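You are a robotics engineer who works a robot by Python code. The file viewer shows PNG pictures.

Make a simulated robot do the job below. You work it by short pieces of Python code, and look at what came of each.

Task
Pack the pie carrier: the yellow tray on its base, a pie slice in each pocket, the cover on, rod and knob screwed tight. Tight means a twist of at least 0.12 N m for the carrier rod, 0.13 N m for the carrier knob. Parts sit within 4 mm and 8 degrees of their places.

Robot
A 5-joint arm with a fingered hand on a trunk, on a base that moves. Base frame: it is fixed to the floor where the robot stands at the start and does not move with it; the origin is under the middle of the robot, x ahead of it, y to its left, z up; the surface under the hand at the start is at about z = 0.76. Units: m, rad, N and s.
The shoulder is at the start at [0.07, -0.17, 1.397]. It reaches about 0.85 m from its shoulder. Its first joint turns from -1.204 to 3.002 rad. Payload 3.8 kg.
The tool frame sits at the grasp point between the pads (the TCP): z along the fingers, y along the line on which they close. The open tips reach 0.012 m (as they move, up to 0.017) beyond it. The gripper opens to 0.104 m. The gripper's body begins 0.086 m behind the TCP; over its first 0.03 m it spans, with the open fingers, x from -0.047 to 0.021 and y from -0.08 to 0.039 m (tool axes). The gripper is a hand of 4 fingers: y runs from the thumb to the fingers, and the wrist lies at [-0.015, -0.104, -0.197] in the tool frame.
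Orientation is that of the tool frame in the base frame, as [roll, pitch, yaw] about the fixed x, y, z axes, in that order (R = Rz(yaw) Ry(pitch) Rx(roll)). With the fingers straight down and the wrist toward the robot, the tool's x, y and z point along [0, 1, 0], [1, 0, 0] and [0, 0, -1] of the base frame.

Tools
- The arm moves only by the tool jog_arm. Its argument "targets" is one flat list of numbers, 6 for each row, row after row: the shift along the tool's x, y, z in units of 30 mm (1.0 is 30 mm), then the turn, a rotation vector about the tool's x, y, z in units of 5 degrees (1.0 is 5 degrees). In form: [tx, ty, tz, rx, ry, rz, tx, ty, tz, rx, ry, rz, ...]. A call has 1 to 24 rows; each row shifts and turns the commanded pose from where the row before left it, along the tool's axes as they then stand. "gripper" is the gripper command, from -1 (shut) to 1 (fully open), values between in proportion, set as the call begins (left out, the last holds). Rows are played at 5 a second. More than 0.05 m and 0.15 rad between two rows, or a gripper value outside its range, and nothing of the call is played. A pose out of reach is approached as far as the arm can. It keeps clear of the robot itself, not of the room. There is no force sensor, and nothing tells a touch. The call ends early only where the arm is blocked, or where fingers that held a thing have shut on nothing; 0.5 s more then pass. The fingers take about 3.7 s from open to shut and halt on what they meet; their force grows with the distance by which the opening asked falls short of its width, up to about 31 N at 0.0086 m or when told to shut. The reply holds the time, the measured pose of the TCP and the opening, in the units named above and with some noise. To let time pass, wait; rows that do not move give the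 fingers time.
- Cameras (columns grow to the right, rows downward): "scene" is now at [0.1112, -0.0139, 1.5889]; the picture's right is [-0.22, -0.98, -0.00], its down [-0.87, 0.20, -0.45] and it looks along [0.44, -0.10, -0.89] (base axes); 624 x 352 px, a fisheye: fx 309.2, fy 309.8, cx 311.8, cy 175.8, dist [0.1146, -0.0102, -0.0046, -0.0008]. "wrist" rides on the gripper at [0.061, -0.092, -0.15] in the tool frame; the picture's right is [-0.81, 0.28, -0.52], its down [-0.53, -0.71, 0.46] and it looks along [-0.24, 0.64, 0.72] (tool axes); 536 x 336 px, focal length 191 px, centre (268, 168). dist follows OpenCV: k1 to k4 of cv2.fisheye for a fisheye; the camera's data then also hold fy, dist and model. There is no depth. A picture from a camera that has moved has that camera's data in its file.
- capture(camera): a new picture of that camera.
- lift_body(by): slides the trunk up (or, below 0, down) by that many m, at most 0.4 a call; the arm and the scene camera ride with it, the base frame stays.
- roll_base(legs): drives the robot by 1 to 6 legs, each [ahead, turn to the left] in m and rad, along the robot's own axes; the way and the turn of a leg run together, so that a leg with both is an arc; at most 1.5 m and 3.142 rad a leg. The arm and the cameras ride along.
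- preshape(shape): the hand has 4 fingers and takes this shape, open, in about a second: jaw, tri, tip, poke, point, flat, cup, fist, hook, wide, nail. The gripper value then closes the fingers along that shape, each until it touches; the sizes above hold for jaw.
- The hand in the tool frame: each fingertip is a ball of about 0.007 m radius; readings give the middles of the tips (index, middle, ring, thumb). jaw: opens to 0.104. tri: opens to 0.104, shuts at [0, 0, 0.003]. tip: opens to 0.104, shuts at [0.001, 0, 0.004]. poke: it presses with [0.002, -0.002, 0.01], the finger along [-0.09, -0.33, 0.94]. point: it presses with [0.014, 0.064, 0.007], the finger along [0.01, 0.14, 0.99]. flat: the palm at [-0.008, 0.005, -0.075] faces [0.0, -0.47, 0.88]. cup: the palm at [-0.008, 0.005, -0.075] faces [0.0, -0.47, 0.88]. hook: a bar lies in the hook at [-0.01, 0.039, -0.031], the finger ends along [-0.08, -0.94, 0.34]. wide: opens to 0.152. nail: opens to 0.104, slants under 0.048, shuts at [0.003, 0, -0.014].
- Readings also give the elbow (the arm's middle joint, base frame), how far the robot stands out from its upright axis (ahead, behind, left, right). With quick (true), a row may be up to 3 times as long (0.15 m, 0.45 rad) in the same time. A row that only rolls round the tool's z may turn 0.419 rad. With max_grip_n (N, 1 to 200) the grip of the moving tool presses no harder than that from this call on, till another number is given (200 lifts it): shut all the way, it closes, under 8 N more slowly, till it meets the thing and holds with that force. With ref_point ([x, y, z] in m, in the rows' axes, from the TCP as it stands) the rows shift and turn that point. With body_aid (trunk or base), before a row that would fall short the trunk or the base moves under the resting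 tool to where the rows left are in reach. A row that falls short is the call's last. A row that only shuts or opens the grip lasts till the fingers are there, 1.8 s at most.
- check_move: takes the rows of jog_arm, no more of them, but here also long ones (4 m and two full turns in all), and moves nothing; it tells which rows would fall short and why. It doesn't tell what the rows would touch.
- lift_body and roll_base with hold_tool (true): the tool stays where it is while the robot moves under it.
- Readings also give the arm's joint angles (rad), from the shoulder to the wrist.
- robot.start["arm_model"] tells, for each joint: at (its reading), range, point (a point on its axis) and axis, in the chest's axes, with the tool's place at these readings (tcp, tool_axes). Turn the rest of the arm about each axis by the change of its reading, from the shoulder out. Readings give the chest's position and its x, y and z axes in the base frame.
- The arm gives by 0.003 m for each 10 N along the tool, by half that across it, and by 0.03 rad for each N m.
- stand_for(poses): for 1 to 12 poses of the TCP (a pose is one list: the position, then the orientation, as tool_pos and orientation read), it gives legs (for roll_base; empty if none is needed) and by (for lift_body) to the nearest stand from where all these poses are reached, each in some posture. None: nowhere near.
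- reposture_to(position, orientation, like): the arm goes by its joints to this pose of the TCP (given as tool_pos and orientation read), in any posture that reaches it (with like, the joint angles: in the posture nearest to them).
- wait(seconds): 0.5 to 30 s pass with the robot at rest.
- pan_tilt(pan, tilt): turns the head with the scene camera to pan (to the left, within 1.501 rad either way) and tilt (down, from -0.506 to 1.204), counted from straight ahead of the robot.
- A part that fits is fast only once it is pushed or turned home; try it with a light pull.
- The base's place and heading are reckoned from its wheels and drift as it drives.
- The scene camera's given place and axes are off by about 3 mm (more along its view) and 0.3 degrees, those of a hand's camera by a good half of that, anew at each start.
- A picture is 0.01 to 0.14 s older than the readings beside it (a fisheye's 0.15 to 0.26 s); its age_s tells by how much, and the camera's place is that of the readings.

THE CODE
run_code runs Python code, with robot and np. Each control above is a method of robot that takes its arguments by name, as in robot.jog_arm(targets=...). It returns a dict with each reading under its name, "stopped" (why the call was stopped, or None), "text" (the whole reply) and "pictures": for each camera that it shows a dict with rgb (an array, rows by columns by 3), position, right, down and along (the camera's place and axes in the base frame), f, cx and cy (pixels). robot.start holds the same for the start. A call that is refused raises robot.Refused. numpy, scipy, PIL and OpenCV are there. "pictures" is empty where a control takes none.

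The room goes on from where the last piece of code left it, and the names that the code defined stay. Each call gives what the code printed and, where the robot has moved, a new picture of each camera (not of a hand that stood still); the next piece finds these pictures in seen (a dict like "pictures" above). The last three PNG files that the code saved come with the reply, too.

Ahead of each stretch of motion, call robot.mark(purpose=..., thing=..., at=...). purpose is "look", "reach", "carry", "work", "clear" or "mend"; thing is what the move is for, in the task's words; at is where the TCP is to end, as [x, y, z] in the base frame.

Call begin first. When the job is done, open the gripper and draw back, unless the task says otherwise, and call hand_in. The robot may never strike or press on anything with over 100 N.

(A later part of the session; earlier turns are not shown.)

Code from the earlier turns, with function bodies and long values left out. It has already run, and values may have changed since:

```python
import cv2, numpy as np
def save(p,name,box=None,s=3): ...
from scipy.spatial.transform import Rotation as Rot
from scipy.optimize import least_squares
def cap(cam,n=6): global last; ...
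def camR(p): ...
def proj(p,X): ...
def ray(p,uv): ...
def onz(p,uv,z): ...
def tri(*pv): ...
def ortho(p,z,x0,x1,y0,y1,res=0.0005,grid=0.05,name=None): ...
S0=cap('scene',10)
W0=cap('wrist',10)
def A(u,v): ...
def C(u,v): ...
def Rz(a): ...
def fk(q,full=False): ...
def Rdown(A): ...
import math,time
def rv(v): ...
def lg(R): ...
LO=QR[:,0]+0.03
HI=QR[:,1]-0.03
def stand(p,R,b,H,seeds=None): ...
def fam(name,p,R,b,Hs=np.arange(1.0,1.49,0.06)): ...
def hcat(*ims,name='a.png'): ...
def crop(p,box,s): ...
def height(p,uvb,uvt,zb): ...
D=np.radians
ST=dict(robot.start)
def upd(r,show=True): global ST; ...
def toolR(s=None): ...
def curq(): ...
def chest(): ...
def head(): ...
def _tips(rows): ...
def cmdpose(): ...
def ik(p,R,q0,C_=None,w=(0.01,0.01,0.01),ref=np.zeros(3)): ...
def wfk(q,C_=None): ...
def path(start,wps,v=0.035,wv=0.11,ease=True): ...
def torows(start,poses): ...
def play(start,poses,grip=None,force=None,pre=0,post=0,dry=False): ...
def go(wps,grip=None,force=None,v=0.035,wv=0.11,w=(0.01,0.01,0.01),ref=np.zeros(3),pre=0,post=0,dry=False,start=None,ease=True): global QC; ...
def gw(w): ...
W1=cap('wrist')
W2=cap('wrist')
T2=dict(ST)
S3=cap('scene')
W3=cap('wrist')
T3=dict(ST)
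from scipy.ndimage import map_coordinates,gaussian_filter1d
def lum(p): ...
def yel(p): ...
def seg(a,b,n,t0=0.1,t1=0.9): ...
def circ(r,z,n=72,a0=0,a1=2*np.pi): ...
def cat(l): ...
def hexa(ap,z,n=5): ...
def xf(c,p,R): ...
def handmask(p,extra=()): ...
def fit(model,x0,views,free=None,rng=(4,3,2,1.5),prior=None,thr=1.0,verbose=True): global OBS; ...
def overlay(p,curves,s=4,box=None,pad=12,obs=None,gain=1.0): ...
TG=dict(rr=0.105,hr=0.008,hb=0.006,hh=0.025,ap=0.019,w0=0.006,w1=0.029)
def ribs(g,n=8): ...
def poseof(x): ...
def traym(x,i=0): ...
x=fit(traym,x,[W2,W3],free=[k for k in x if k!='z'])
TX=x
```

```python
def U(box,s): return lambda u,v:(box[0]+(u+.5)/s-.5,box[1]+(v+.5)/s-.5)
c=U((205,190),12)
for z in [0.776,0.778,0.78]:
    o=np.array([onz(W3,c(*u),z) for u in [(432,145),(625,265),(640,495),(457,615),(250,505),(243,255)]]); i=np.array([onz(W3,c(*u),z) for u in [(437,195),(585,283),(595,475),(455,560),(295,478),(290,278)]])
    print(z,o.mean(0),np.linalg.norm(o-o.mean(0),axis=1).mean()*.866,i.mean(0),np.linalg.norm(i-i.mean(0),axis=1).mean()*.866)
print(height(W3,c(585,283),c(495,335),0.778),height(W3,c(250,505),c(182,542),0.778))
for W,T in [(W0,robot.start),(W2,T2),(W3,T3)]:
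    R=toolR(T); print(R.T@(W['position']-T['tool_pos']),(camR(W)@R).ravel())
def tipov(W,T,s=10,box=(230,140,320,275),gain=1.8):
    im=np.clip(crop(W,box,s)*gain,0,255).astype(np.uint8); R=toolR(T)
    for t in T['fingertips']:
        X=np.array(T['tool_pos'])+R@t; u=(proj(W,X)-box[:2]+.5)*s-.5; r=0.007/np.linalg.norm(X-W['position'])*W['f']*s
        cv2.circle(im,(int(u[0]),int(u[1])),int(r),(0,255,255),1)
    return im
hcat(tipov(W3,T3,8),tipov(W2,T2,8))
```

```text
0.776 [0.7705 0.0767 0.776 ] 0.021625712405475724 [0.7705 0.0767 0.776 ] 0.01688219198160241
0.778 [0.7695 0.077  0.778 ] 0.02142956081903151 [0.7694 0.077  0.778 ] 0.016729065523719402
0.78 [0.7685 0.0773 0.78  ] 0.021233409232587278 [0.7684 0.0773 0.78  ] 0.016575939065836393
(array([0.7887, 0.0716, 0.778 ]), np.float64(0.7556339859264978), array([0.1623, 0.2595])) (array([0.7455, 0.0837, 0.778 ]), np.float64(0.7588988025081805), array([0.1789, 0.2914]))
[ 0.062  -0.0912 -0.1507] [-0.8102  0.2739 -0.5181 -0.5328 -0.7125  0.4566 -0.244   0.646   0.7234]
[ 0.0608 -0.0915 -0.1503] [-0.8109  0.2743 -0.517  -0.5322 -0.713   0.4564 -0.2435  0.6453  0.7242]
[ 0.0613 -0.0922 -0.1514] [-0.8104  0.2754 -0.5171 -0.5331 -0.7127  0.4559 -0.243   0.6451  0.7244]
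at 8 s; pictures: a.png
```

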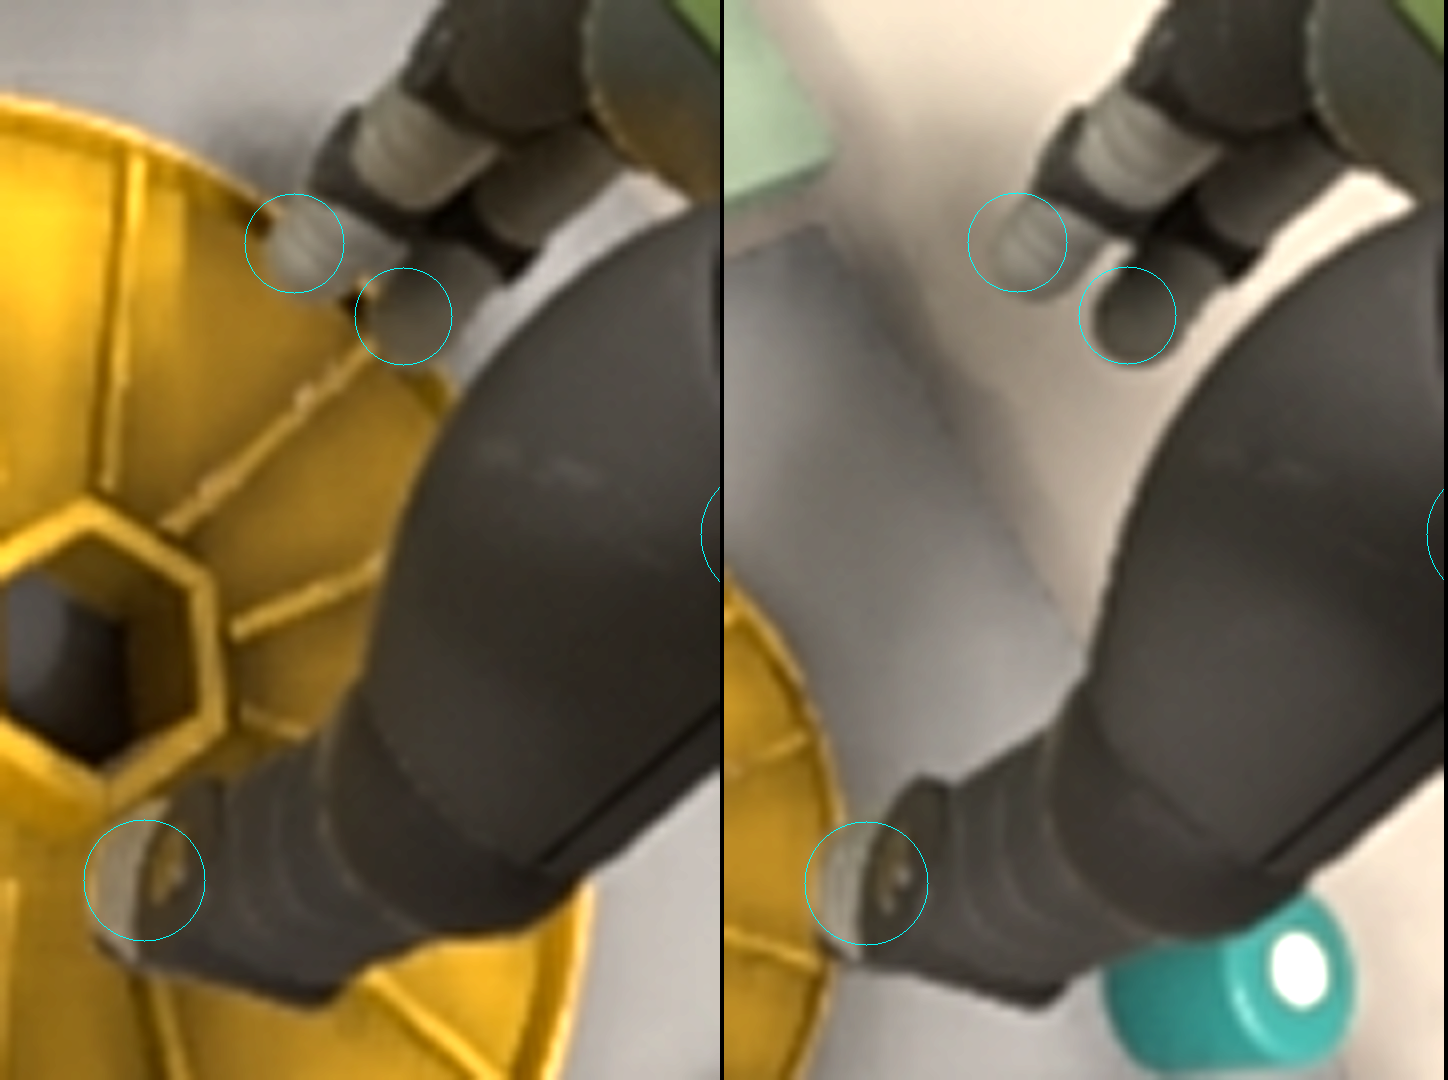

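```python
robot.mark(purpose='reach',thing='yellow tray',at=[0.7694,0.0778,0.7755])
go([([0.7694,0.0778,0.80],Rdown(D(16.5))),([0.7694,0.0778,0.7755],Rdown(D(16.5)))],grip=gw(0.06),v=0.02)
W4=cap('wrist');T4=dict(ST)
x=fit(traym,TX,[W4],free=['x','y','z','a'])
def grip(g,force=None):
    kw={} if force is None else {'max_grip_n':force}
    upd(robot.jog_arm(targets=[0]*6,gripper=float(g),**kw)); print(ST['fingertips'])
grip(-1,20)
W5=cap('wrist');T5=dict(ST)
x=fit(traym,dict(x,rx=0,ry=0),[W5],free=['x','y','z','a','rx','ry'])
hcat(overlay(W4,traym(x),4),overlay(W5,traym(x),4))
```

```text
ik max err 0.0000 m 0.1 deg; end [0.1 0.  0.1] q [ 0.9909  0.0186  0.4951 -0.8404  0.0206]
rows 5 max 0.018 0.004 every row is in reach
t 9.8 tcp [0.7701, 0.077, 0.7821] A 16.2 z [ 0.005  0.007 -1.   ] w 0.059 q [ 0.984  0.021  0.529 -0.862  0.024] chest [-0.0029, -0.0011, 1.1879] h 18.41
x=0.7714(0.0000)  y=0.0770(0.0001)  z=0.7655(0.0001)  a=14.1164(0.0534)
  n/rms [(45, 0.2), (64, 0.52), (19, 0.55)]
t 12.6 tcp [0.7695, 0.0775, 0.7803] A 16.3 z [ 0.004  0.004 -1.   ] w 0.0345 q [ 0.983  0.021  0.531 -0.862  0.024] chest [-0.0025, -0.001, 1.1877] h 18.41
[[0.0074, 0.0223, 0.0042], [-0.0084, 0.0225, 0.0041], [-0.0257, -0.0069, -0.0601], [0.0005, -0.0291, 0.0032]]
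x=0.7711(0.0001)  y=0.0768(0.0001)  z=0.7640(0.0001)  a=14.3031(0.0651)  rx=-0.0001(0.0015)  ry=-0.0025(0.0019)
  n/rms [(45, 0.28), (63, 0.55), (19, 0.55)]
at 13 s; pictures: scene, wrist, a.png
```

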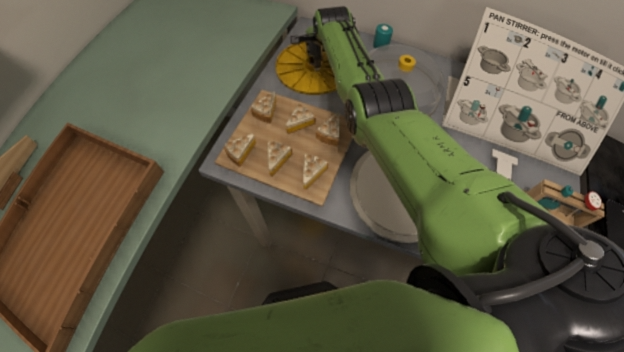

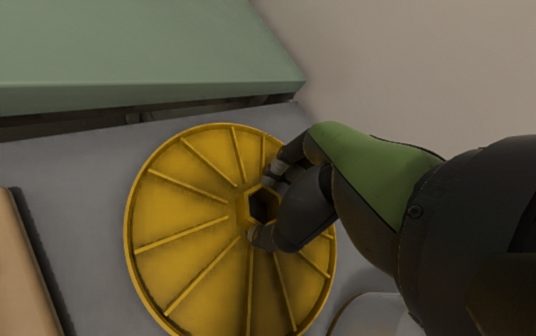

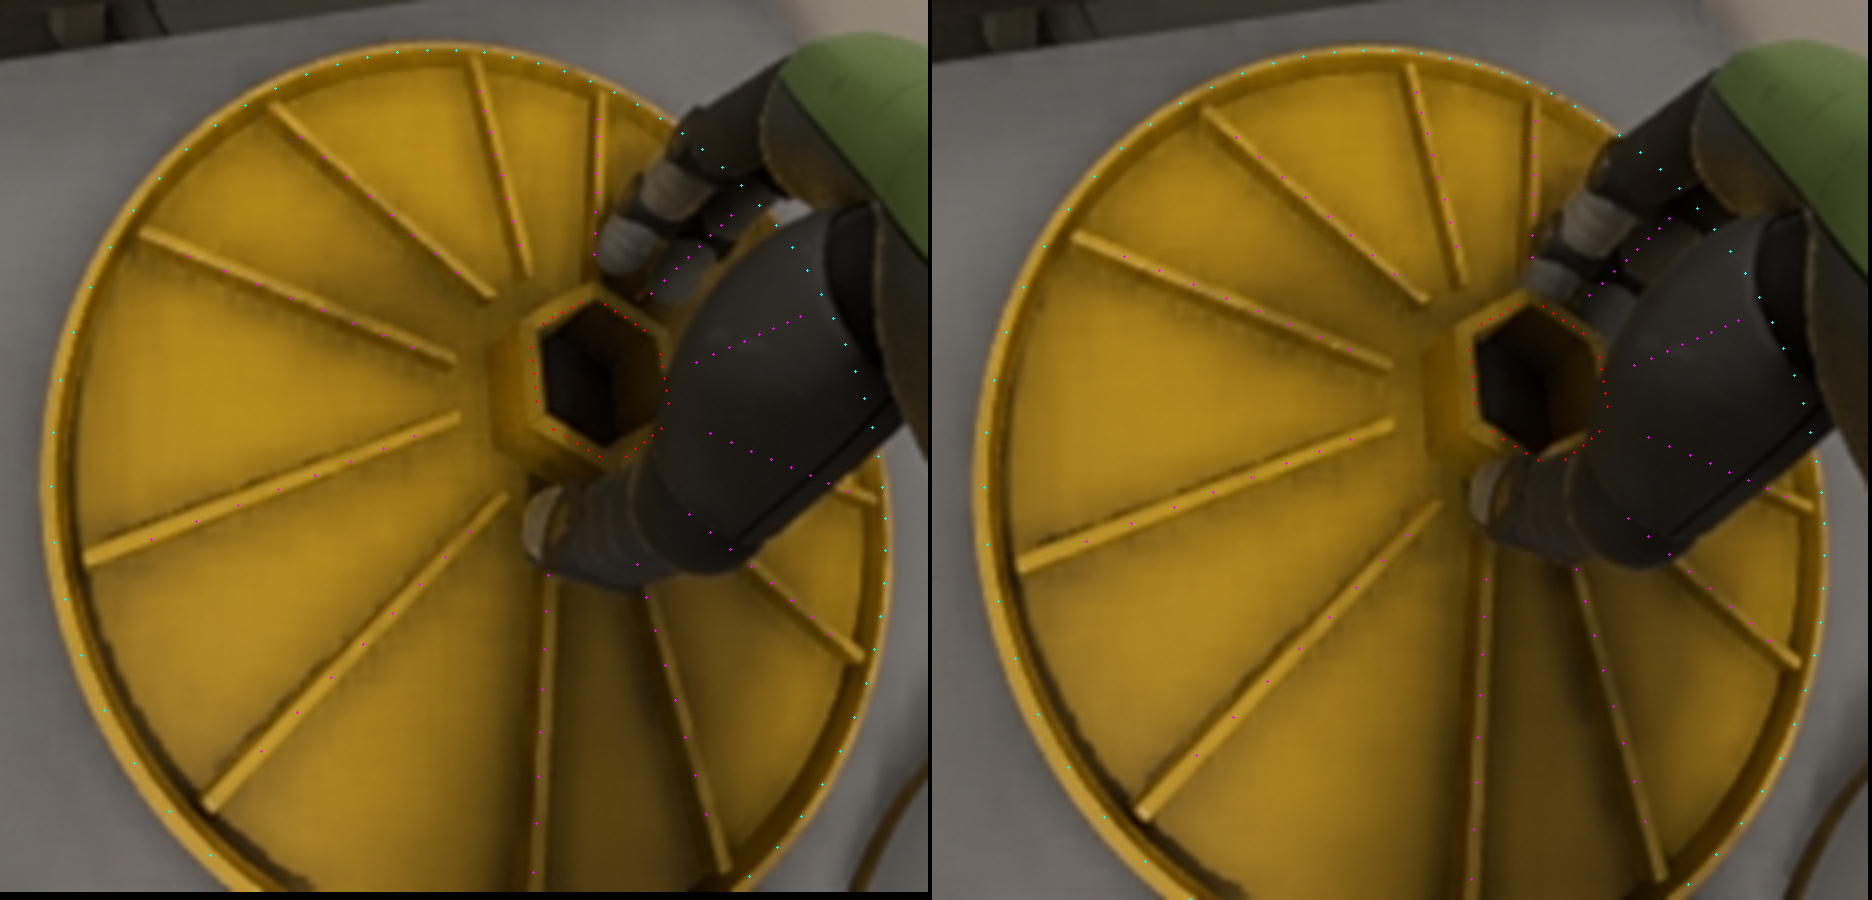

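```python
robot.mark(purpose='carry',thing='yellow tray',at=[0.41,-0.157,0.795])
print(cmdpose())
go([([0.7694,0.0778,0.81],Rdown(D(16.5)))],v=0.012)
W6=cap('wrist');T6=dict(ST);S6=cap('scene')
x6=fit(traym,dict(x,z=x['z']+0.03),[W6],free=['x','y','z','a','rx','ry'])
print(ST['fingertips'])
hcat(overlay(W6,traym(x6),4),tipov(W6,T6,7))
```

```text
(array([0.7693, 0.078 , 0.7759]), array([[-0.2851,  0.9585, -0.0006],
       [ 0.9585,  0.2851,  0.0022],
       [ 0.0022,  0.    , -1.    ]]))
ik max err 0.0000 m 0.1 deg; end [0.1 0.  0. ] q [ 0.9751  0.0195  0.6451 -0.9759  0.0205]
rows 5 max 0.009 0.000 every row is in reach
t 14.1 tcp [0.7705, 0.0771, 0.8098] A 16.2 z [ 0.     0.002 -1.   ] w 0.0337 q [ 0.958  0.021  0.686 -0.998  0.024] chest [-0.0003, -0.0011, 1.187] h 18.41
x=0.7711(0.0001)  y=0.0765(0.0001)  z=0.7921(0.0001)  a=14.4654(0.0518)  rx=-0.0102(0.0012)  ry=-0.0013(0.0019)
  n/rms [(45, 0.25), (61, 0.41), (20, 0.66)]
[[0.0074, 0.0223, 0.0042], [-0.0086, 0.0227, 0.0038], [-0.0252, -0.0045, -0.0659], [-0.0016, -0.0279, 0.0028]]
at 14 s; pictures: scene, wrist, a.png
```

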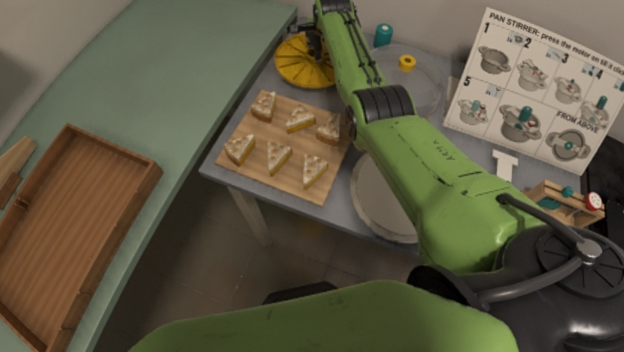

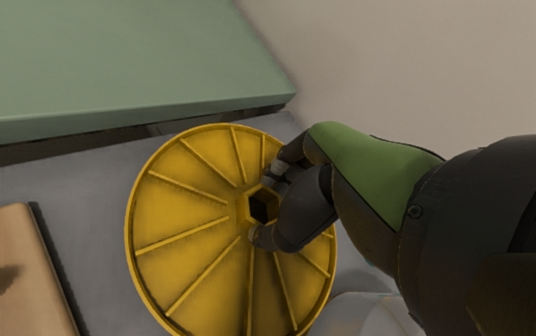

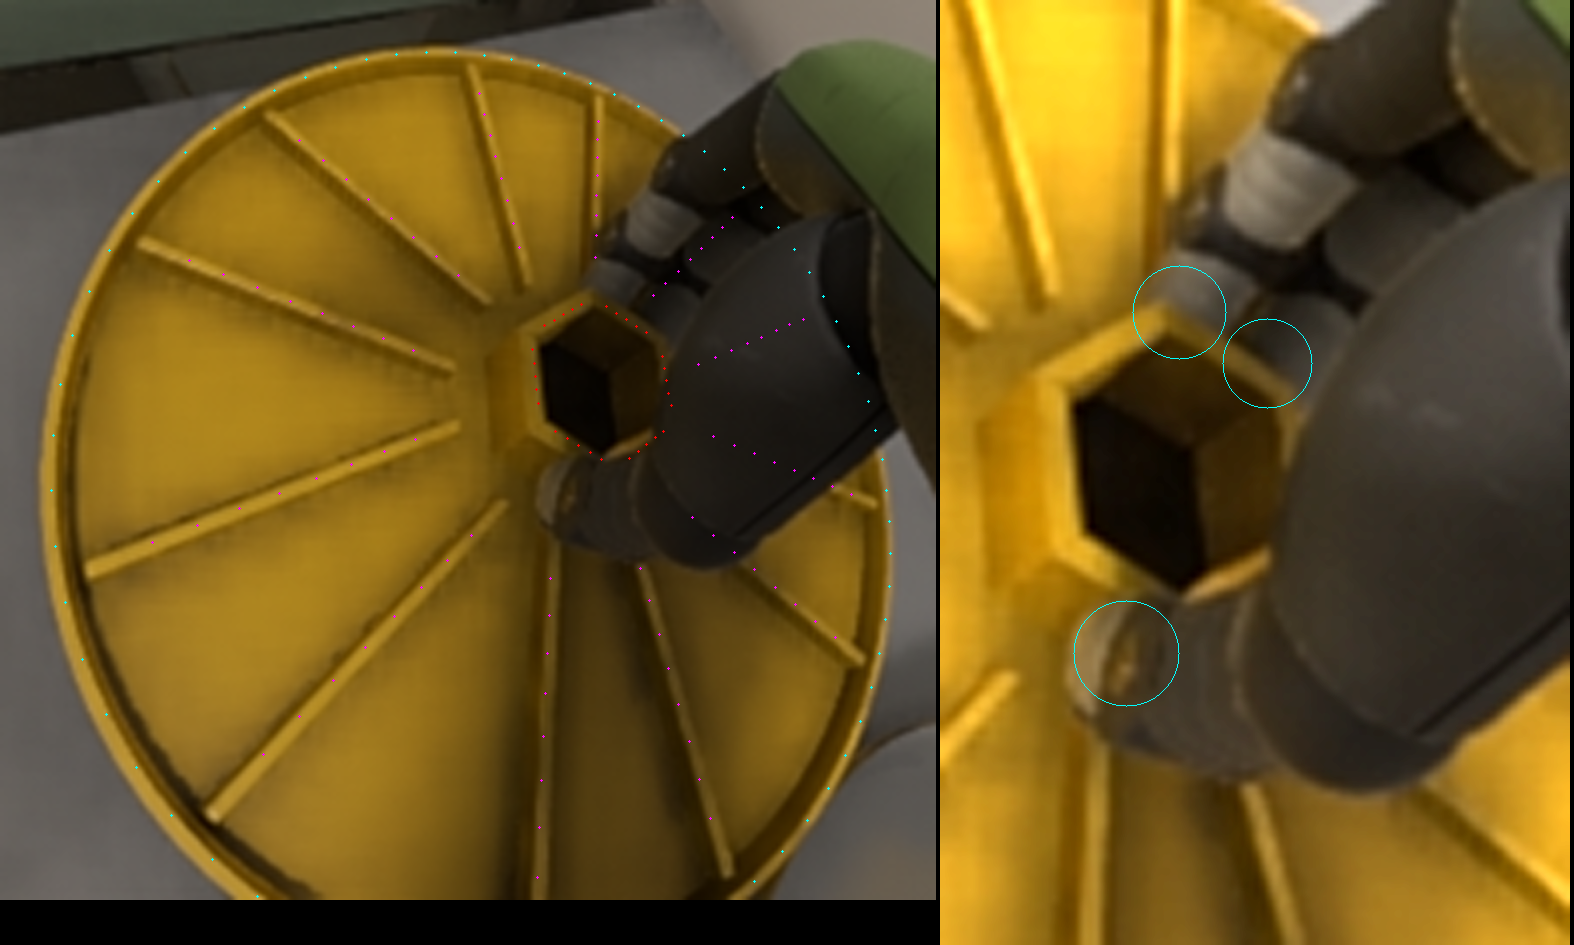

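```python
def Cs(u,v): return ((u+.5)/2.5-.5,(v+.5)/2.5-.5)
print('card top',tri((S0,Cs(910,118)),(S3,Cs(1218,17))),'bottom',onz(S3,Cs(1108,312),0.77))
print('cover hub',tri((S0,Cs(784,257)),(S3,Cs(1019,150))))
for s in [-0.06,-0.09,-0.12]:
    fam('s %.2f'%s,[0.41,-0.157,0.80],Rdown(D(15.3)),(s*0.99,s*0.07),[1.13,1.187,1.24])
```

```text
card top (array([ 0.7389, -0.3004,  1.0248]), [array([0.3, 0.1]), array([-0.3, -0.2])]) bottom [ 0.5908 -0.2625  0.77  ]
cover hub (array([ 0.7015, -0.151 ,  0.8683]), [array([0.1, 0.1]), array([-0.2, -0.1])])
s -0.06
   H 1.13 h -14 [ 0.27 -0.31  2.08 -1.77 -0.52] elbow z 0.83
   H 1.19 h -17 [ 0.18 -0.35  1.95 -1.58 -0.59] elbow z 0.88
s -0.09
   H 1.13 h -14 [ 0.33 -0.3   1.97 -1.73 -0.49] elbow z 0.83
   H 1.19 h -16 [ 0.25 -0.34  1.84 -1.54 -0.56] elbow z 0.88
   H 1.24 h -20 [ 0.21 -0.37  1.68 -1.36 -0.63] elbow z 0.94
s -0.12
   H 1.13 h -14 [ 0.41 -0.3   1.85 -1.68 -0.47] elbow z 0.84
   H 1.19 h -16 [ 0.33 -0.33  1.72 -1.49 -0.53] elbow z 0.89
   H 1.24 h -19 [ 0.29 -0.36  1.56 -1.31 -0.59] elbow z 0.94
at 14 s; pictures: none, as the robot has not moved
```

```python
def arc(b,legs):
    x,y,h=b
    for s,t in legs:
        c=s*(np.sinc(t/2/np.pi)); x+=c*np.cos(h+t/2); y+=c*np.sin(h+t/2); h+=t
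    return np.array([x,y,h])
def jpath(q0,qs,v=0.04,wv=0.12):
    Q=[np.array(q0)]+[np.array(q) for q in qs]
    F=np.vstack([np.linspace(a,b,30,endpoint=False) for a,b in zip(Q,Q[1:])]+[Q[-1]])
    P=[fk(q) for q in F]
    d=[max(np.linalg.norm(b[0]-a[0])/v,np.linalg.norm(lg(a[1].T@b[1]))/wv,np.abs(qb-qa).max()/0.22,1e-6) for a,b,qa,qb in zip(P,P[1:],F,F[1:])]
    cs=np.r_[0,np.cumsum(d)]; n=int(np.ceil(cs[-1]+1.2)); w=np.ones(n); w[0]=.5; w[-1]=.3
    return [np.array([np.interp(s,cs,F[:,j]) for j in range(5)]) for s in np.cumsum(w)/w.sum()*cs[-1]]
def testq(qs,start=None):
    start=start or cmdpose(); Q=np.vstack([np.linspace(a,b,24//len(qs)+1)[1:] for a,b in zip([curq()]+list(qs),qs)])
    rows=torows(start,[wfk(q) for q in Q]); return robot.check_move(targets=[float(x) for x in rows.ravel()])['text'].split('\n')[0][:400]
B1=arc((0,0,head()),[(-0.10,0),(-0.03,D(-25))]); print(B1)
fam('',[0.41,-0.157,0.80],Rdown(D(15.3)),B1[:2],[1.187])
qf=stand([0.41,-0.157,0.80],Rdown(D(15.3)),B1[:2],1.187)[0]
print(testq([qf[:5]]))
```

```text
[-0.1245 -0.0346 -0.115 ]

   H 1.19 h -10 [ 0.31 -0.27  1.78 -1.5  -0.44] elbow z 0.88
would fall short: row 20, 21, 22, 23, 24 (row 20: the arm would meet the robot's body; short by 0.011 m and 0.017 rad; no clear posture reaches the last pose from here; with body_aid the robot looks for a place from which the rows are in reach)
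at 14 s; pictures: scene, wrist
```

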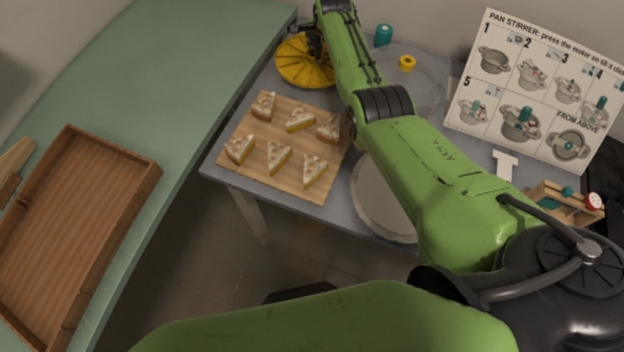

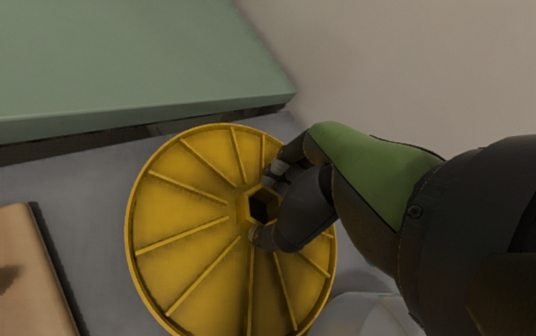

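```python
def fam(name,p,R,b,Hs=np.arange(1.18,1.49,0.06)):
    print(name); be=math.atan2(p[1]-b[1],p[0]-b[0])
    sd=[[0.4,0.1,1.3,-1,0,be+0.4],[0.4,0.7,1.3,-1.3,0.8,be+0.9],[0.4,0.7,1.1,-1.6,1.7,be+0.8],[0.4,0.3,0.9,-1.8,2.6,be+0.5],[-0.6,0.7,1.5,-0.5,1.0,be+1.1],[-0.8,0.7,1.8,-1.2,2.2,be+1.3]]
    for H in Hs:
        for x in stand(p,R,b,H,sd): print('   H %.2f h %.0f'%(H,np.degrees(x[5])),np.round(x[:5],2),'elbow z %.2f'%(fk(x[:5],True)[2][2][2]+H))
for b in [(0,0),(-0.04,-0.025),(-0.07,-0.04)]:
  for a in [15.3,-44.7]:
    fam(str((b,a)),[0.41,-0.157,0.80],Rdown(D(a)),b)
```

```text
((0, 0), 15.3)
   H 1.18 h 23 [-0.93  1.59  2.47 -0.98  1.7 ] elbow z 1.16
   H 1.24 h 28 [-0.88  1.15  2.32 -0.89  1.32] elbow z 1.13
   H 1.30 h 31 [-0.8   0.85  2.13 -0.77  1.06] elbow z 1.12
   H 1.36 h 32 [-0.72  0.66  1.92 -0.63  0.87] elbow z 1.14
   H 1.42 h 33 [-0.62  0.52  1.68 -0.48  0.73] elbow z 1.16
   H 1.48 h 33 [-0.5   0.41  1.39 -0.3   0.63] elbow z 1.19
((0, 0), -44.7)
   H 1.24 h 40 [-0.71  0.81  2.38 -1.78  2.  ] elbow z 1.04
   H 1.30 h 54 [-0.99  0.86  2.19 -1.53  2.38] elbow z 1.15
((-0.04, -0.025), 15.3)
   H 1.18 h -11 [ 0.1  -0.31  2.09 -1.62 -0.52] elbow z 0.86
   H 1.18 h 28 [-0.96  1.76  2.4  -0.96  1.94] elbow z 1.19
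   H 1.24 h -16 [ 0.04 -0.36  1.91 -1.41 -0.62] elbow z 0.92
   H 1.24 h 34 [-0.89  1.25  2.26 -0.9   1.51] elbow z 1.15
   H 1.30 h 37 [-0.79  0.93  2.08 -0.79  1.21] elbow z 1.14
   H 1.36 h 38 [-0.68  0.7   1.87 -0.66  0.99] elbow z 1.14
   H 1.42 h 38 [-0.57  0.55  1.63 -0.51  0.82] elbow z 1.16
   H 1.48 h 38 [-0.44  0.44  1.34 -0.33  0.69] elbow z 1.19
((-0.04, -0.025), -44.7)
   H 1.24 h 40 [-0.51  0.73  2.28 -1.83  1.82] elbow z 1.00
   H 1.30 h 48 [-0.68  0.76  2.12 -1.62  2.06] elbow z 1.09
   H 1.36 h 60 [-0.85  0.73  1.92 -1.4   2.31] elbow z 1.17
   H 1.42 h 79 [-0.98  0.61  1.62 -1.12  2.59] elbow z 1.24
   H 1.48 h 100 [-0.96  0.38  1.17 -0.79  2.78] elbow z 1.28
((-0.07, -0.04), 15.3)
   H 1.18 h -8 [ 0.16 -0.26  2.03 -1.59 -0.44] elbow z 0.86
   H 1.18 h 29 [-0.99  1.92  2.33 -0.91  2.12] elbow z 1.22
   H 1.24 h -11 [ 0.1  -0.3   1.85 -1.38 -0.52] elbow z 0.92
   H 1.24 h 38 [-0.91  1.36  2.21 -0.87  1.67] elbow z 1.17
   H 1.30 h -16 [ 0.09 -0.36  1.62 -1.17 -0.62] elbow z 0.99
   H 1.30 h 41 [-0.8   1.    2.03 -0.78  1.35] elbow z 1.15
   H 1.36 h 42 [-0.68  0.76  1.82 -0.66  1.11] elbow z 1.15
   H 1.42 h 42 [-0.55  0.59  1.58 -0.51  0.92] elbow z 1.16
   H 1.48 h 41 [-0.4   0.47  1.28 -0.34  0.77] elbow z 1.19
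((-0.07, -0.04), -44.7)
   H 1.24 h 40 [-0.39  0.7   2.2  -1.84  1.74] elbow z 0.99
   H 1.30 h 46 [-0.53  0.71  2.05 -1.64  1.93] elbow z 1.06
   H 1.36 h 55 [-0.66  0.71  1.86 -1.44  2.12] elbow z 1.14
   H 1.42 h 67 [-0.76  0.65  1.61 -1.22  2.32] elbow z 1.20
   H 1.48 h 82 [-0.78  0.53  1.26 -0.95  2.5 ] elbow z 1.25
at 14 s; pictures: none, as the robot has not moved
```

```python
print(testq([[0.1,0.45,1.7,-1.1,0.6],[-0.69,0.61,1.84,-0.58,0.82]]))
upd(robot.lift_body(by=0.19))
S7=cap('scene');W7=cap('wrist');T7=dict(ST)
upd(robot.roll_base(legs=[[0,float(D(32.4)-head())]]))
S8=cap('scene');W8=cap('wrist');T8=dict(ST)
upd(robot.pan_tilt(pan=-0.7,tilt=1.107))
S9=cap('scene',10);W9=cap('wrist');T9=dict(ST)
save(S9,'a.png',None,2.5)
hcat(crop(W0,(115,185,260,330),6),crop(W1,(155,230,295,336),6),name='b.png')
```

```text
every row is in reach
t 16.9 tcp [0.7702, 0.0785, 0.998] A 16.2 z [ 0.     0.002 -1.   ] w 0.0337 q [ 0.956  0.021  0.684 -0.995  0.024] chest [0.0012, -0.0003, 1.3778] h 18.42
t 18.3 tcp [0.7261, 0.2669, 0.9986] A 30.9 z [-0.003  0.004 -1.   ] w 0.0337 q [ 0.96   0.021  0.682 -0.997  0.024] chest [0.0012, -0.0007, 1.3778] h 33.00
t 19.6 tcp [0.7261, 0.2672, 0.9988] A 30.9 z [-0.003  0.003 -1.   ] w 0.0337 q [ 0.96   0.021  0.682 -0.997  0.024] chest [0.0011, -0.0001, 1.3778] h 32.97
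at 20 s; pictures: scene, wrist, a.png, b.png
```

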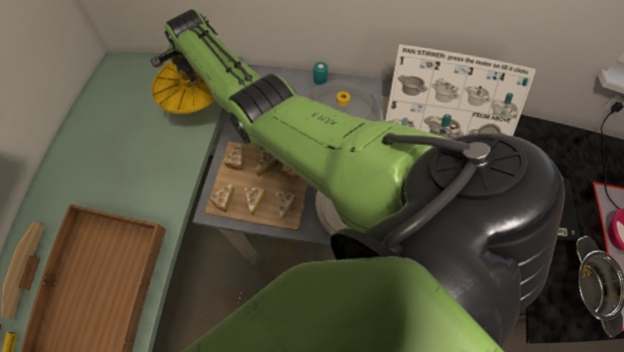

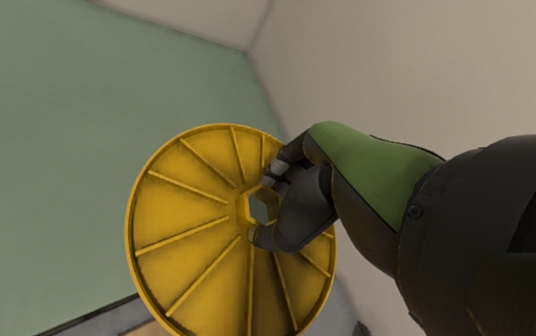

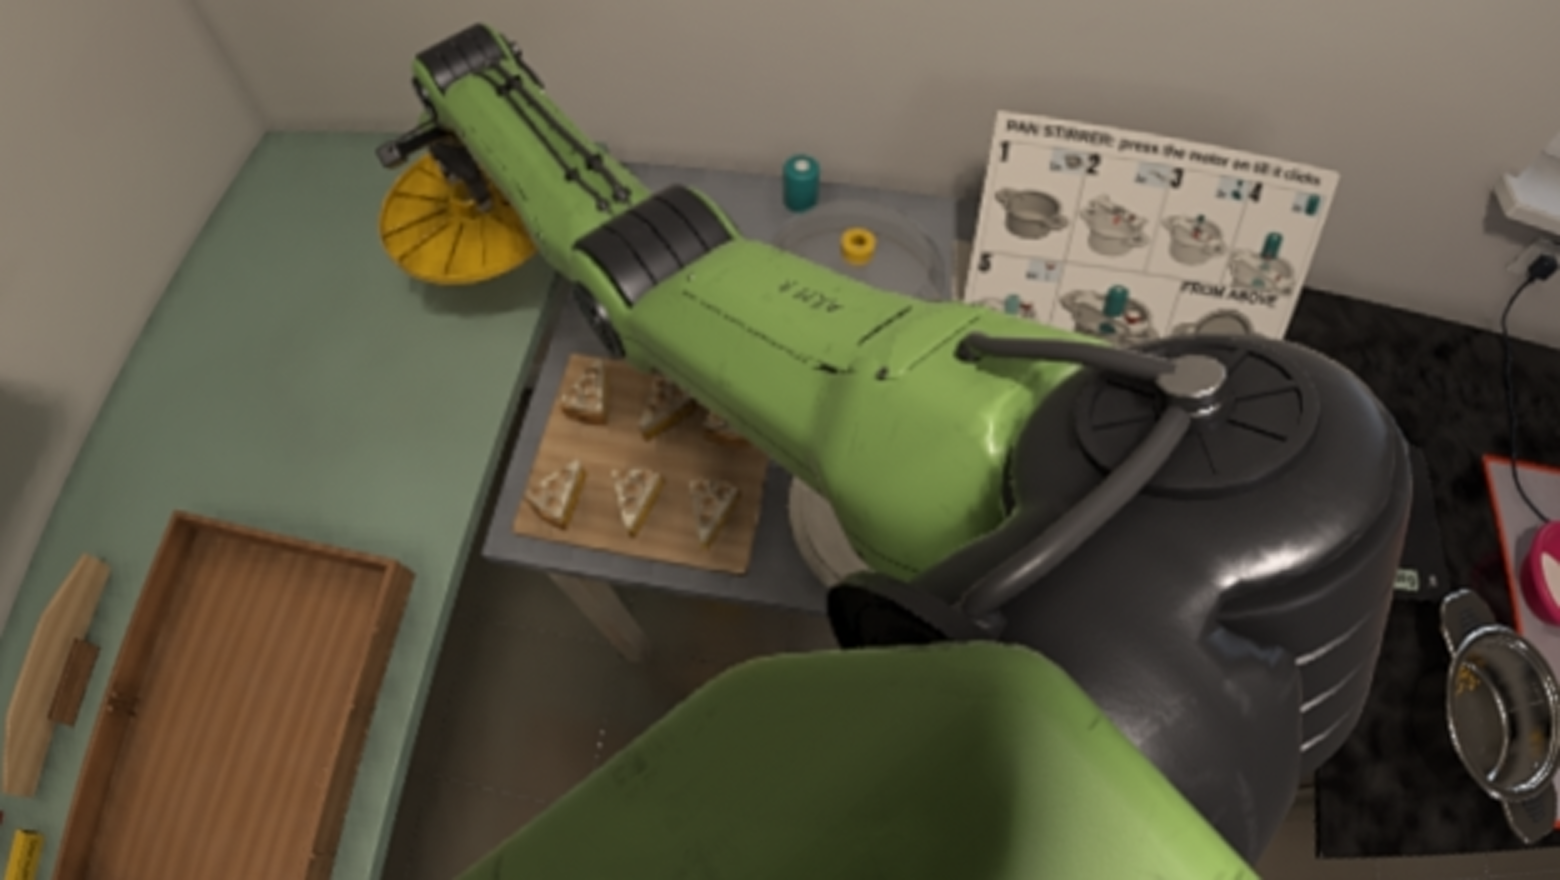

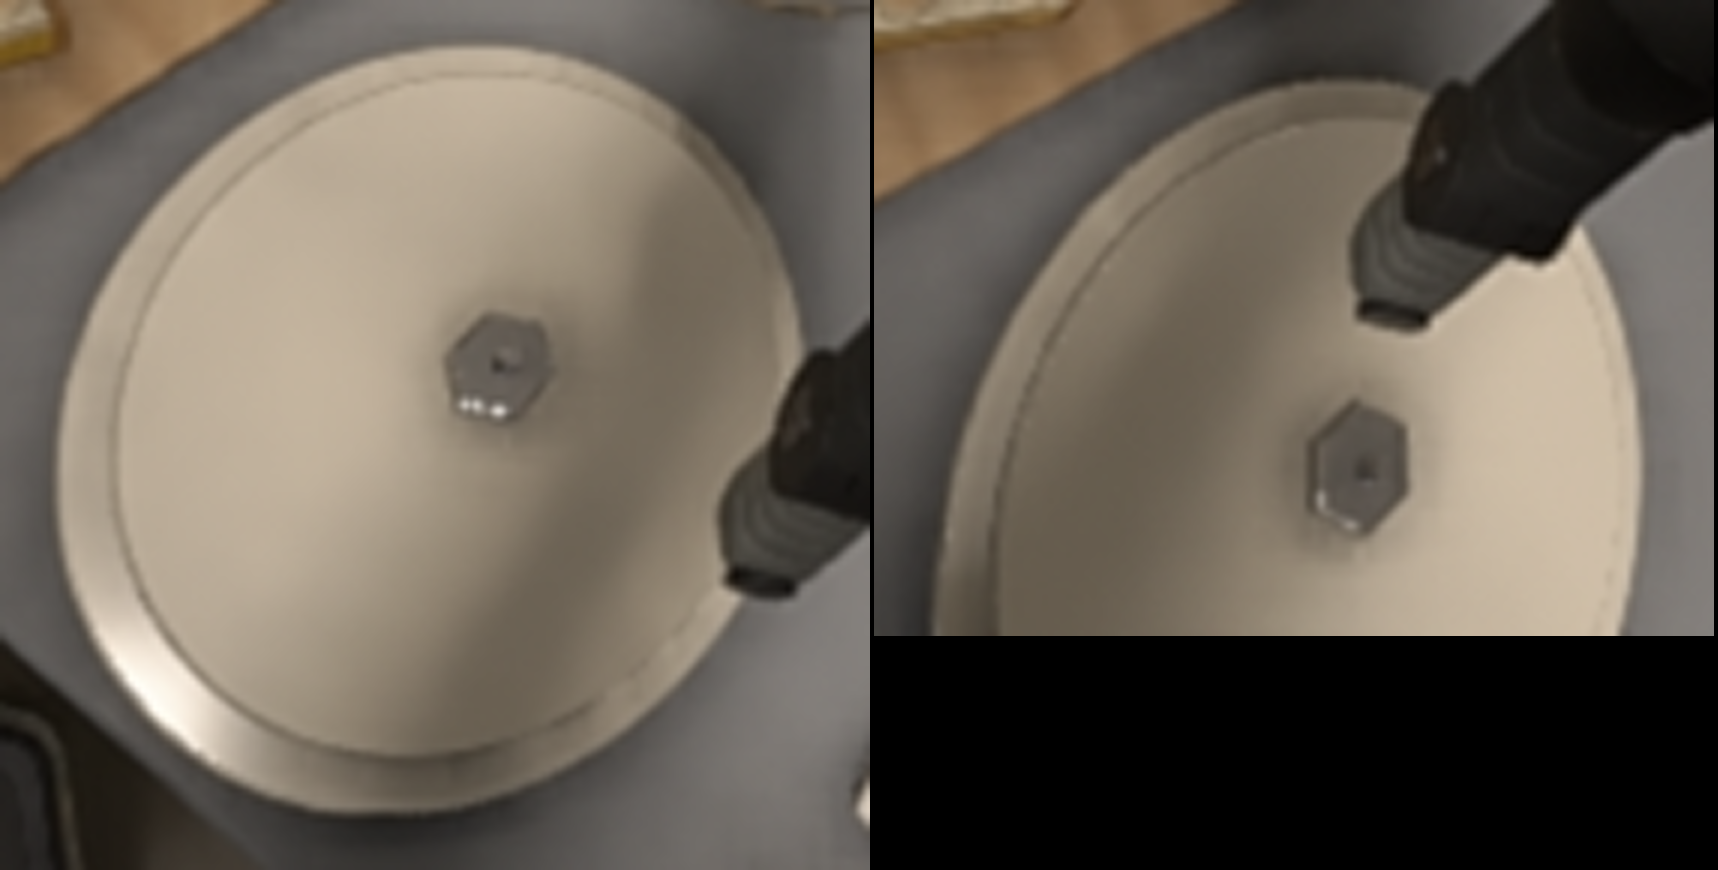

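```python
def basem(x,i=0):
    p,R=poseof(x)
    return [(*xf(circ(x['r0'],0),p,R),'edge',lum),(*xf(circ(x['r1'],x['h1']),p,R),'valley',lum),(*xf(hexa(x['ap'],x['h2']),p,R),'edge',lum)]
bx=dict(x=0.412,y=-0.158,z=0.76,a=14,r0=0.122,r1=0.108,h1=0.012,ap=0.016,h2=0.016)
W0['mask']=handmask(W0,[[(232,262),(262,250),(275,270),(245,290),(232,288)]]);W1['mask']=W0['mask']
bx=fit(basem,bx,[W0],free=['x','y','a','r0','r1','h1','ap','h2'])
bx1=fit(basem,bx,[W1],free=['x','y','a','r0','r1','h1','ap','h2'])
bx2=fit(basem,bx,[W0,W1])
# hand-eye transform from readings
HE=[(toolR(T).T@(W['position']-T['tool_pos']),camR(W)@toolR(T)) for W,T in [(W0,robot.start),(W2,T2),(W3,T3),(W4,T4),(W5,T5),(W6,T6),(W7,T7),(W8,T8),(W9,T9)]]
print(np.array([h[0] for h in HE]))
HEp=np.mean([h[0] for h in HE],0); HER=Rot.from_matrix(np.mean([h[1] for h in HE],0)).as_matrix()
def camat(p,R):
    M=HER@R.T; return dict(position=p+R@HEp,right=M[0],down=M[1],along=M[2],f=W0['f'],cx=268.,cy=168.)
def toolof(W):
    R=Rot.from_matrix(camR(W).T@HER).as_matrix(); return W['position']-R@HEp,R
occ=handmask(W9)|cv2.dilate((yel(W9)>50).astype(np.uint8),np.ones((5,5),np.uint8))
def vis(c,P):
    uv=np.round(proj(c,P)).astype(int); ok=(uv[:,0]>1)&(uv[:,0]<534)&(uv[:,1]>1)&(uv[:,1]<334); ok[ok]&=occ[uv[ok,1],uv[ok,0]]==0; return ok.mean()
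bm=basem(bx)
for z in [0.82,0.92]:
  for X,Y in [(0.6,0),(0.58,-0.1),(0.56,-0.16),(0.54,-0.2),(0.5,0),(0.5,-0.1),(0.48,-0.157),(0.45,-0.157),(0.41,-0.157),(0.41,-0.05),(0.36,-0.12)]:
    q,ep,er=ik([X,Y,z],Rdown(D(0)),[-0.2,0.6,1.8,-1,0.9],w=(0.01,0.01,0.0005)); c=camat(*wfk(q))
    print(X,Y,z,np.round(np.degrees(er),1),q,'%.3f'%np.linalg.norm(ep),'vis rim %.2f boss %.2f'%(vis(c,bm[0][0]),vis(c,bm[2][0])))
```

```text
x=0.4119(0.0001)  y=-0.1590(0.0001)  a=14.6898(2.3585)  r0=0.1227(0.0001)  r1=0.1093(0.0002)  h1=0.0067(0.0008)  ap=0.0167(0.0002)  h2=0.0144(0.0012)
  n/rms [(61, 0.19), (61, 0.35), (30, 0.45)]
x=0.4114(0.0002)  y=-0.1594(0.0002)  a=16.5886(2.1118)  r0=0.1230(0.0002)  r1=0.1118(0.0002)  h1=0.0195(0.0006)  ap=0.0174(0.0002)  h2=0.0135(0.0007)
  n/rms [(32, 0.25), (30, 0.47), (29, 0.45)]
x=0.4120(0.0001)  y=-0.1591(0.0001)  z=0.7596(0.0006)  a=14.8298(1.6722)  r0=0.1229(0.0002)  r1=0.1096(0.0002)  h1=0.0068(0.0005)  ap=0.0171(0.0001)  h2=0.0139(0.0006)
  n/rms [(60, 0.19), (61, 0.34), (30, 0.51), (32, 0.18), (34, 0.24), (29, 0.51)]
[[ 0.062  -0.0912 -0.1507]
 [ 0.0608 -0.0915 -0.1503]
 [ 0.0613 -0.0922 -0.1514]
 [ 0.0609 -0.0912 -0.1506]
 [ 0.0602 -0.091  -0.1495]
 [ 0.0605 -0.092  -0.149 ]
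 [ 0.0603 -0.0921 -0.152 ]
 [ 0.0625 -0.091  -0.1506]
 [ 0.0624 -0.0909 -0.1507]]
0.6 0 0.82 [0.  0.  6.4] [ 0.0661  0.3123  1.4571 -0.9513  0.5354] 0.000 vis rim 0.00 boss 0.00
0.58 -0.1 0.82 [-0.  -0.  -7.5] [-0.1192  0.4879  1.5723 -0.9904  0.8822] 0.000 vis rim 0.06 boss 0.00
0.56 -0.16 0.82 [ -0.1  -0.1 -16.5] [-0.2491  0.5971  1.6258 -1.0117  1.1238] 0.000 vis rim 0.07 boss 0.00
0.54 -0.2 0.82 [ -0.1  -0.3 -22.1] [-0.3575  0.6729  1.6641 -1.0174  1.2983] 0.000 vis rim 0.10 boss 0.00
0.5 0 0.82 [ 0.  0. 15.] [-0.2066  0.2715  1.7641 -0.9542  0.4532] 0.000 vis rim 0.10 boss 0.00
0.5 -0.1 0.82 [0.  0.  2.3] [-0.3646  0.4998  1.8004 -0.9235  0.8394] 0.000 vis rim 0.14 boss 0.00
0.48 -0.157 0.82 [-0.  -0.  -0.3] [-0.5249  0.6454  1.8283 -0.8389  1.0447] 0.000 vis rim 0.15 boss 0.00
0.45 -0.157 0.82 [0.  0.1 7.2] [-0.6246  0.6673  1.8769 -0.7417  0.989 ] 0.000 vis rim 0.17 boss 0.00
0.41 -0.157 0.82 [ 0.   0.1 17.4] [-0.7462  0.6894  1.9228 -0.6067  0.8931] 0.000 vis rim 0.19 boss 0.20
0.41 -0.05 0.82 [ 0.1  0.1 19.3] [-0.523   0.3386  1.9707 -0.838   0.5011] 0.000 vis rim 0.21 boss 0.00
0.36 -0.12 0.82 [ 0.1  0.1 24.8] [-0.7901  0.542   2.01   -0.6036  0.6515] 0.000 vis rim 0.22 boss 0.00
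0.6 0 0.92 [0.  0.  0.1] [ 0.086   0.3714  1.7802 -1.3298  0.6443] 0.000 vis rim 0.00 boss 0.00
0.58 -0.1 0.92 [ -0.1  -0.1 -21.7] [-0.0804  0.5718  1.8799 -1.4559  1.1024] 0.000 vis rim 0.01 boss 0.00
0.56 -0.16 0.92 [ -0.3  -0.4 -42.9] [-0.1483  0.6595  1.8982 -1.6326  1.4639] 0.000 vis rim 0.03 boss 0.00
0.54 -0.2 0.92 [ -1.4  -1.9 -63.9] [-0.1505  0.6796  1.871  -1.832   1.7561] 0.000 vis rim 0.03 boss 0.00
0.5 0 0.92 [0.  0.  9.4] [-0.1826  0.3373  2.0925 -1.3344  0.5725] 0.000 vis rim 0.04 boss 0.00
0.5 -0.1 0.92 [ -0.1  -0.1 -11.9] [-0.3445  0.612   2.1334 -1.3969  1.1107] 0.000 vis rim 0.03 boss 0.00
0.48 -0.157 0.92 [ -0.2  -0.4 -26.6] [-0.4784  0.7499  2.1715 -1.4798  1.4702] 0.000 vis rim 0.10 boss 0.00
0.45 -0.157 0.92 [-0.  -0.4 -9.2] [-0.6992  0.9077  2.2435 -1.2161  1.4544] 0.000 vis rim 0.19 boss 0.00
0.41 -0.157 0.92 [-0.1  3.  -4.5] [-0.823   0.9607  2.3147 -1.1755  1.4791] 0.000 vis rim 0.14 boss 0.00
0.41 -0.05 0.92 [ 0.   0.1 13.8] [-0.5434  0.4662  2.3244 -1.2055  0.696 ] 0.000 vis rim 0.07 boss 0.00
0.36 -0.12 0.92 [-1.4  3.2 32.1] [-0.9757  1.0356  2.3513 -0.7973  1.044 ] 0.000 vis rim 0.00 boss 0.00
at 20 s; pictures: none, as the robot has not moved
```

```python
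go([([0.52,0.0,0.90],Rdown(D(10))),([0.43,-0.13,0.86],Rdown(D(10))),([0.412,-0.159,0.822],Rdown(D(16.5)))],w=(0.01,0.01,0.002),v=0.033)
S10=cap('scene');W10=cap('wrist',10);T10=dict(ST)
print(toolof(W10)[0],cmdpose()[0],wfk(QC)[0])
def inhand(x,W):
    p,R=poseof(x); tp,tR=toolof(W); return tR.T@(p-tp),tR.T@R
def setpose(x,p,R):
    z=R[:,2]; ax=np.cross([0,0,1],z); ax=ax/max(np.linalg.norm(ax),1e-12)*math.acos(min(z[2],1)); Y=rv(ax).T@R
    return dict(x,x=p[0],y=p[1],z=p[2],rx=ax[0],ry=ax[1],a=np.degrees(math.atan2(Y[1,0],Y[0,0])))
def heldat(x,G,W):
    tp,tR=toolof(W); return setpose(x,tp+tR@G[0],tR@G[1])
G=inhand(x6,W6); print(G[0])
P6=['x','y','z','a','rx','ry']
x10=fit(traym,heldat(x6,G,W10),[W10],free=P6); print(inhand(x10,W10)[0])
hcat(overlay(W10,traym(x10)+basem(bx2),5,(90,100,370,336),gain=1.3))
hcat(overlay(W10,basem(bx2)[2:],14,(225,175,295,245),gain=2),name='b.png')
```

```text
ik max err 0.0000 m 4.1 deg; end [0.  0.1 0.8] q [-0.75    0.7035  1.9252 -0.607   0.9088]
rows 19 max 0.032 0.074 every row is in reach
t 24.0 tcp [0.4112, -0.1586, 0.8217] A 17.1 z [-0.002  0.    -1.   ] w 0.0337 q [-0.749  0.705  1.929 -0.614  0.913] chest [0.001, -0.0005, 1.3778] h 32.97
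[ 0.4128 -0.1584  0.8221] [ 0.4123 -0.1591  0.822 ] [ 0.4119 -0.1593  0.822 ]
[-0.0004  0.0011  0.016 ]
x=0.4138(0.0001)  y=-0.1590(0.0001)  z=0.8061(0.0001)  a=15.7296(0.0552)  rx=-0.0062(0.0013)  ry=-0.0003(0.0019)
  n/rms [(44, 0.25), (63, 0.51), (20, 0.39)]
[-0.0009  0.0008  0.0161]
at 24 s; pictures: scene, wrist, a.png, b.png
```

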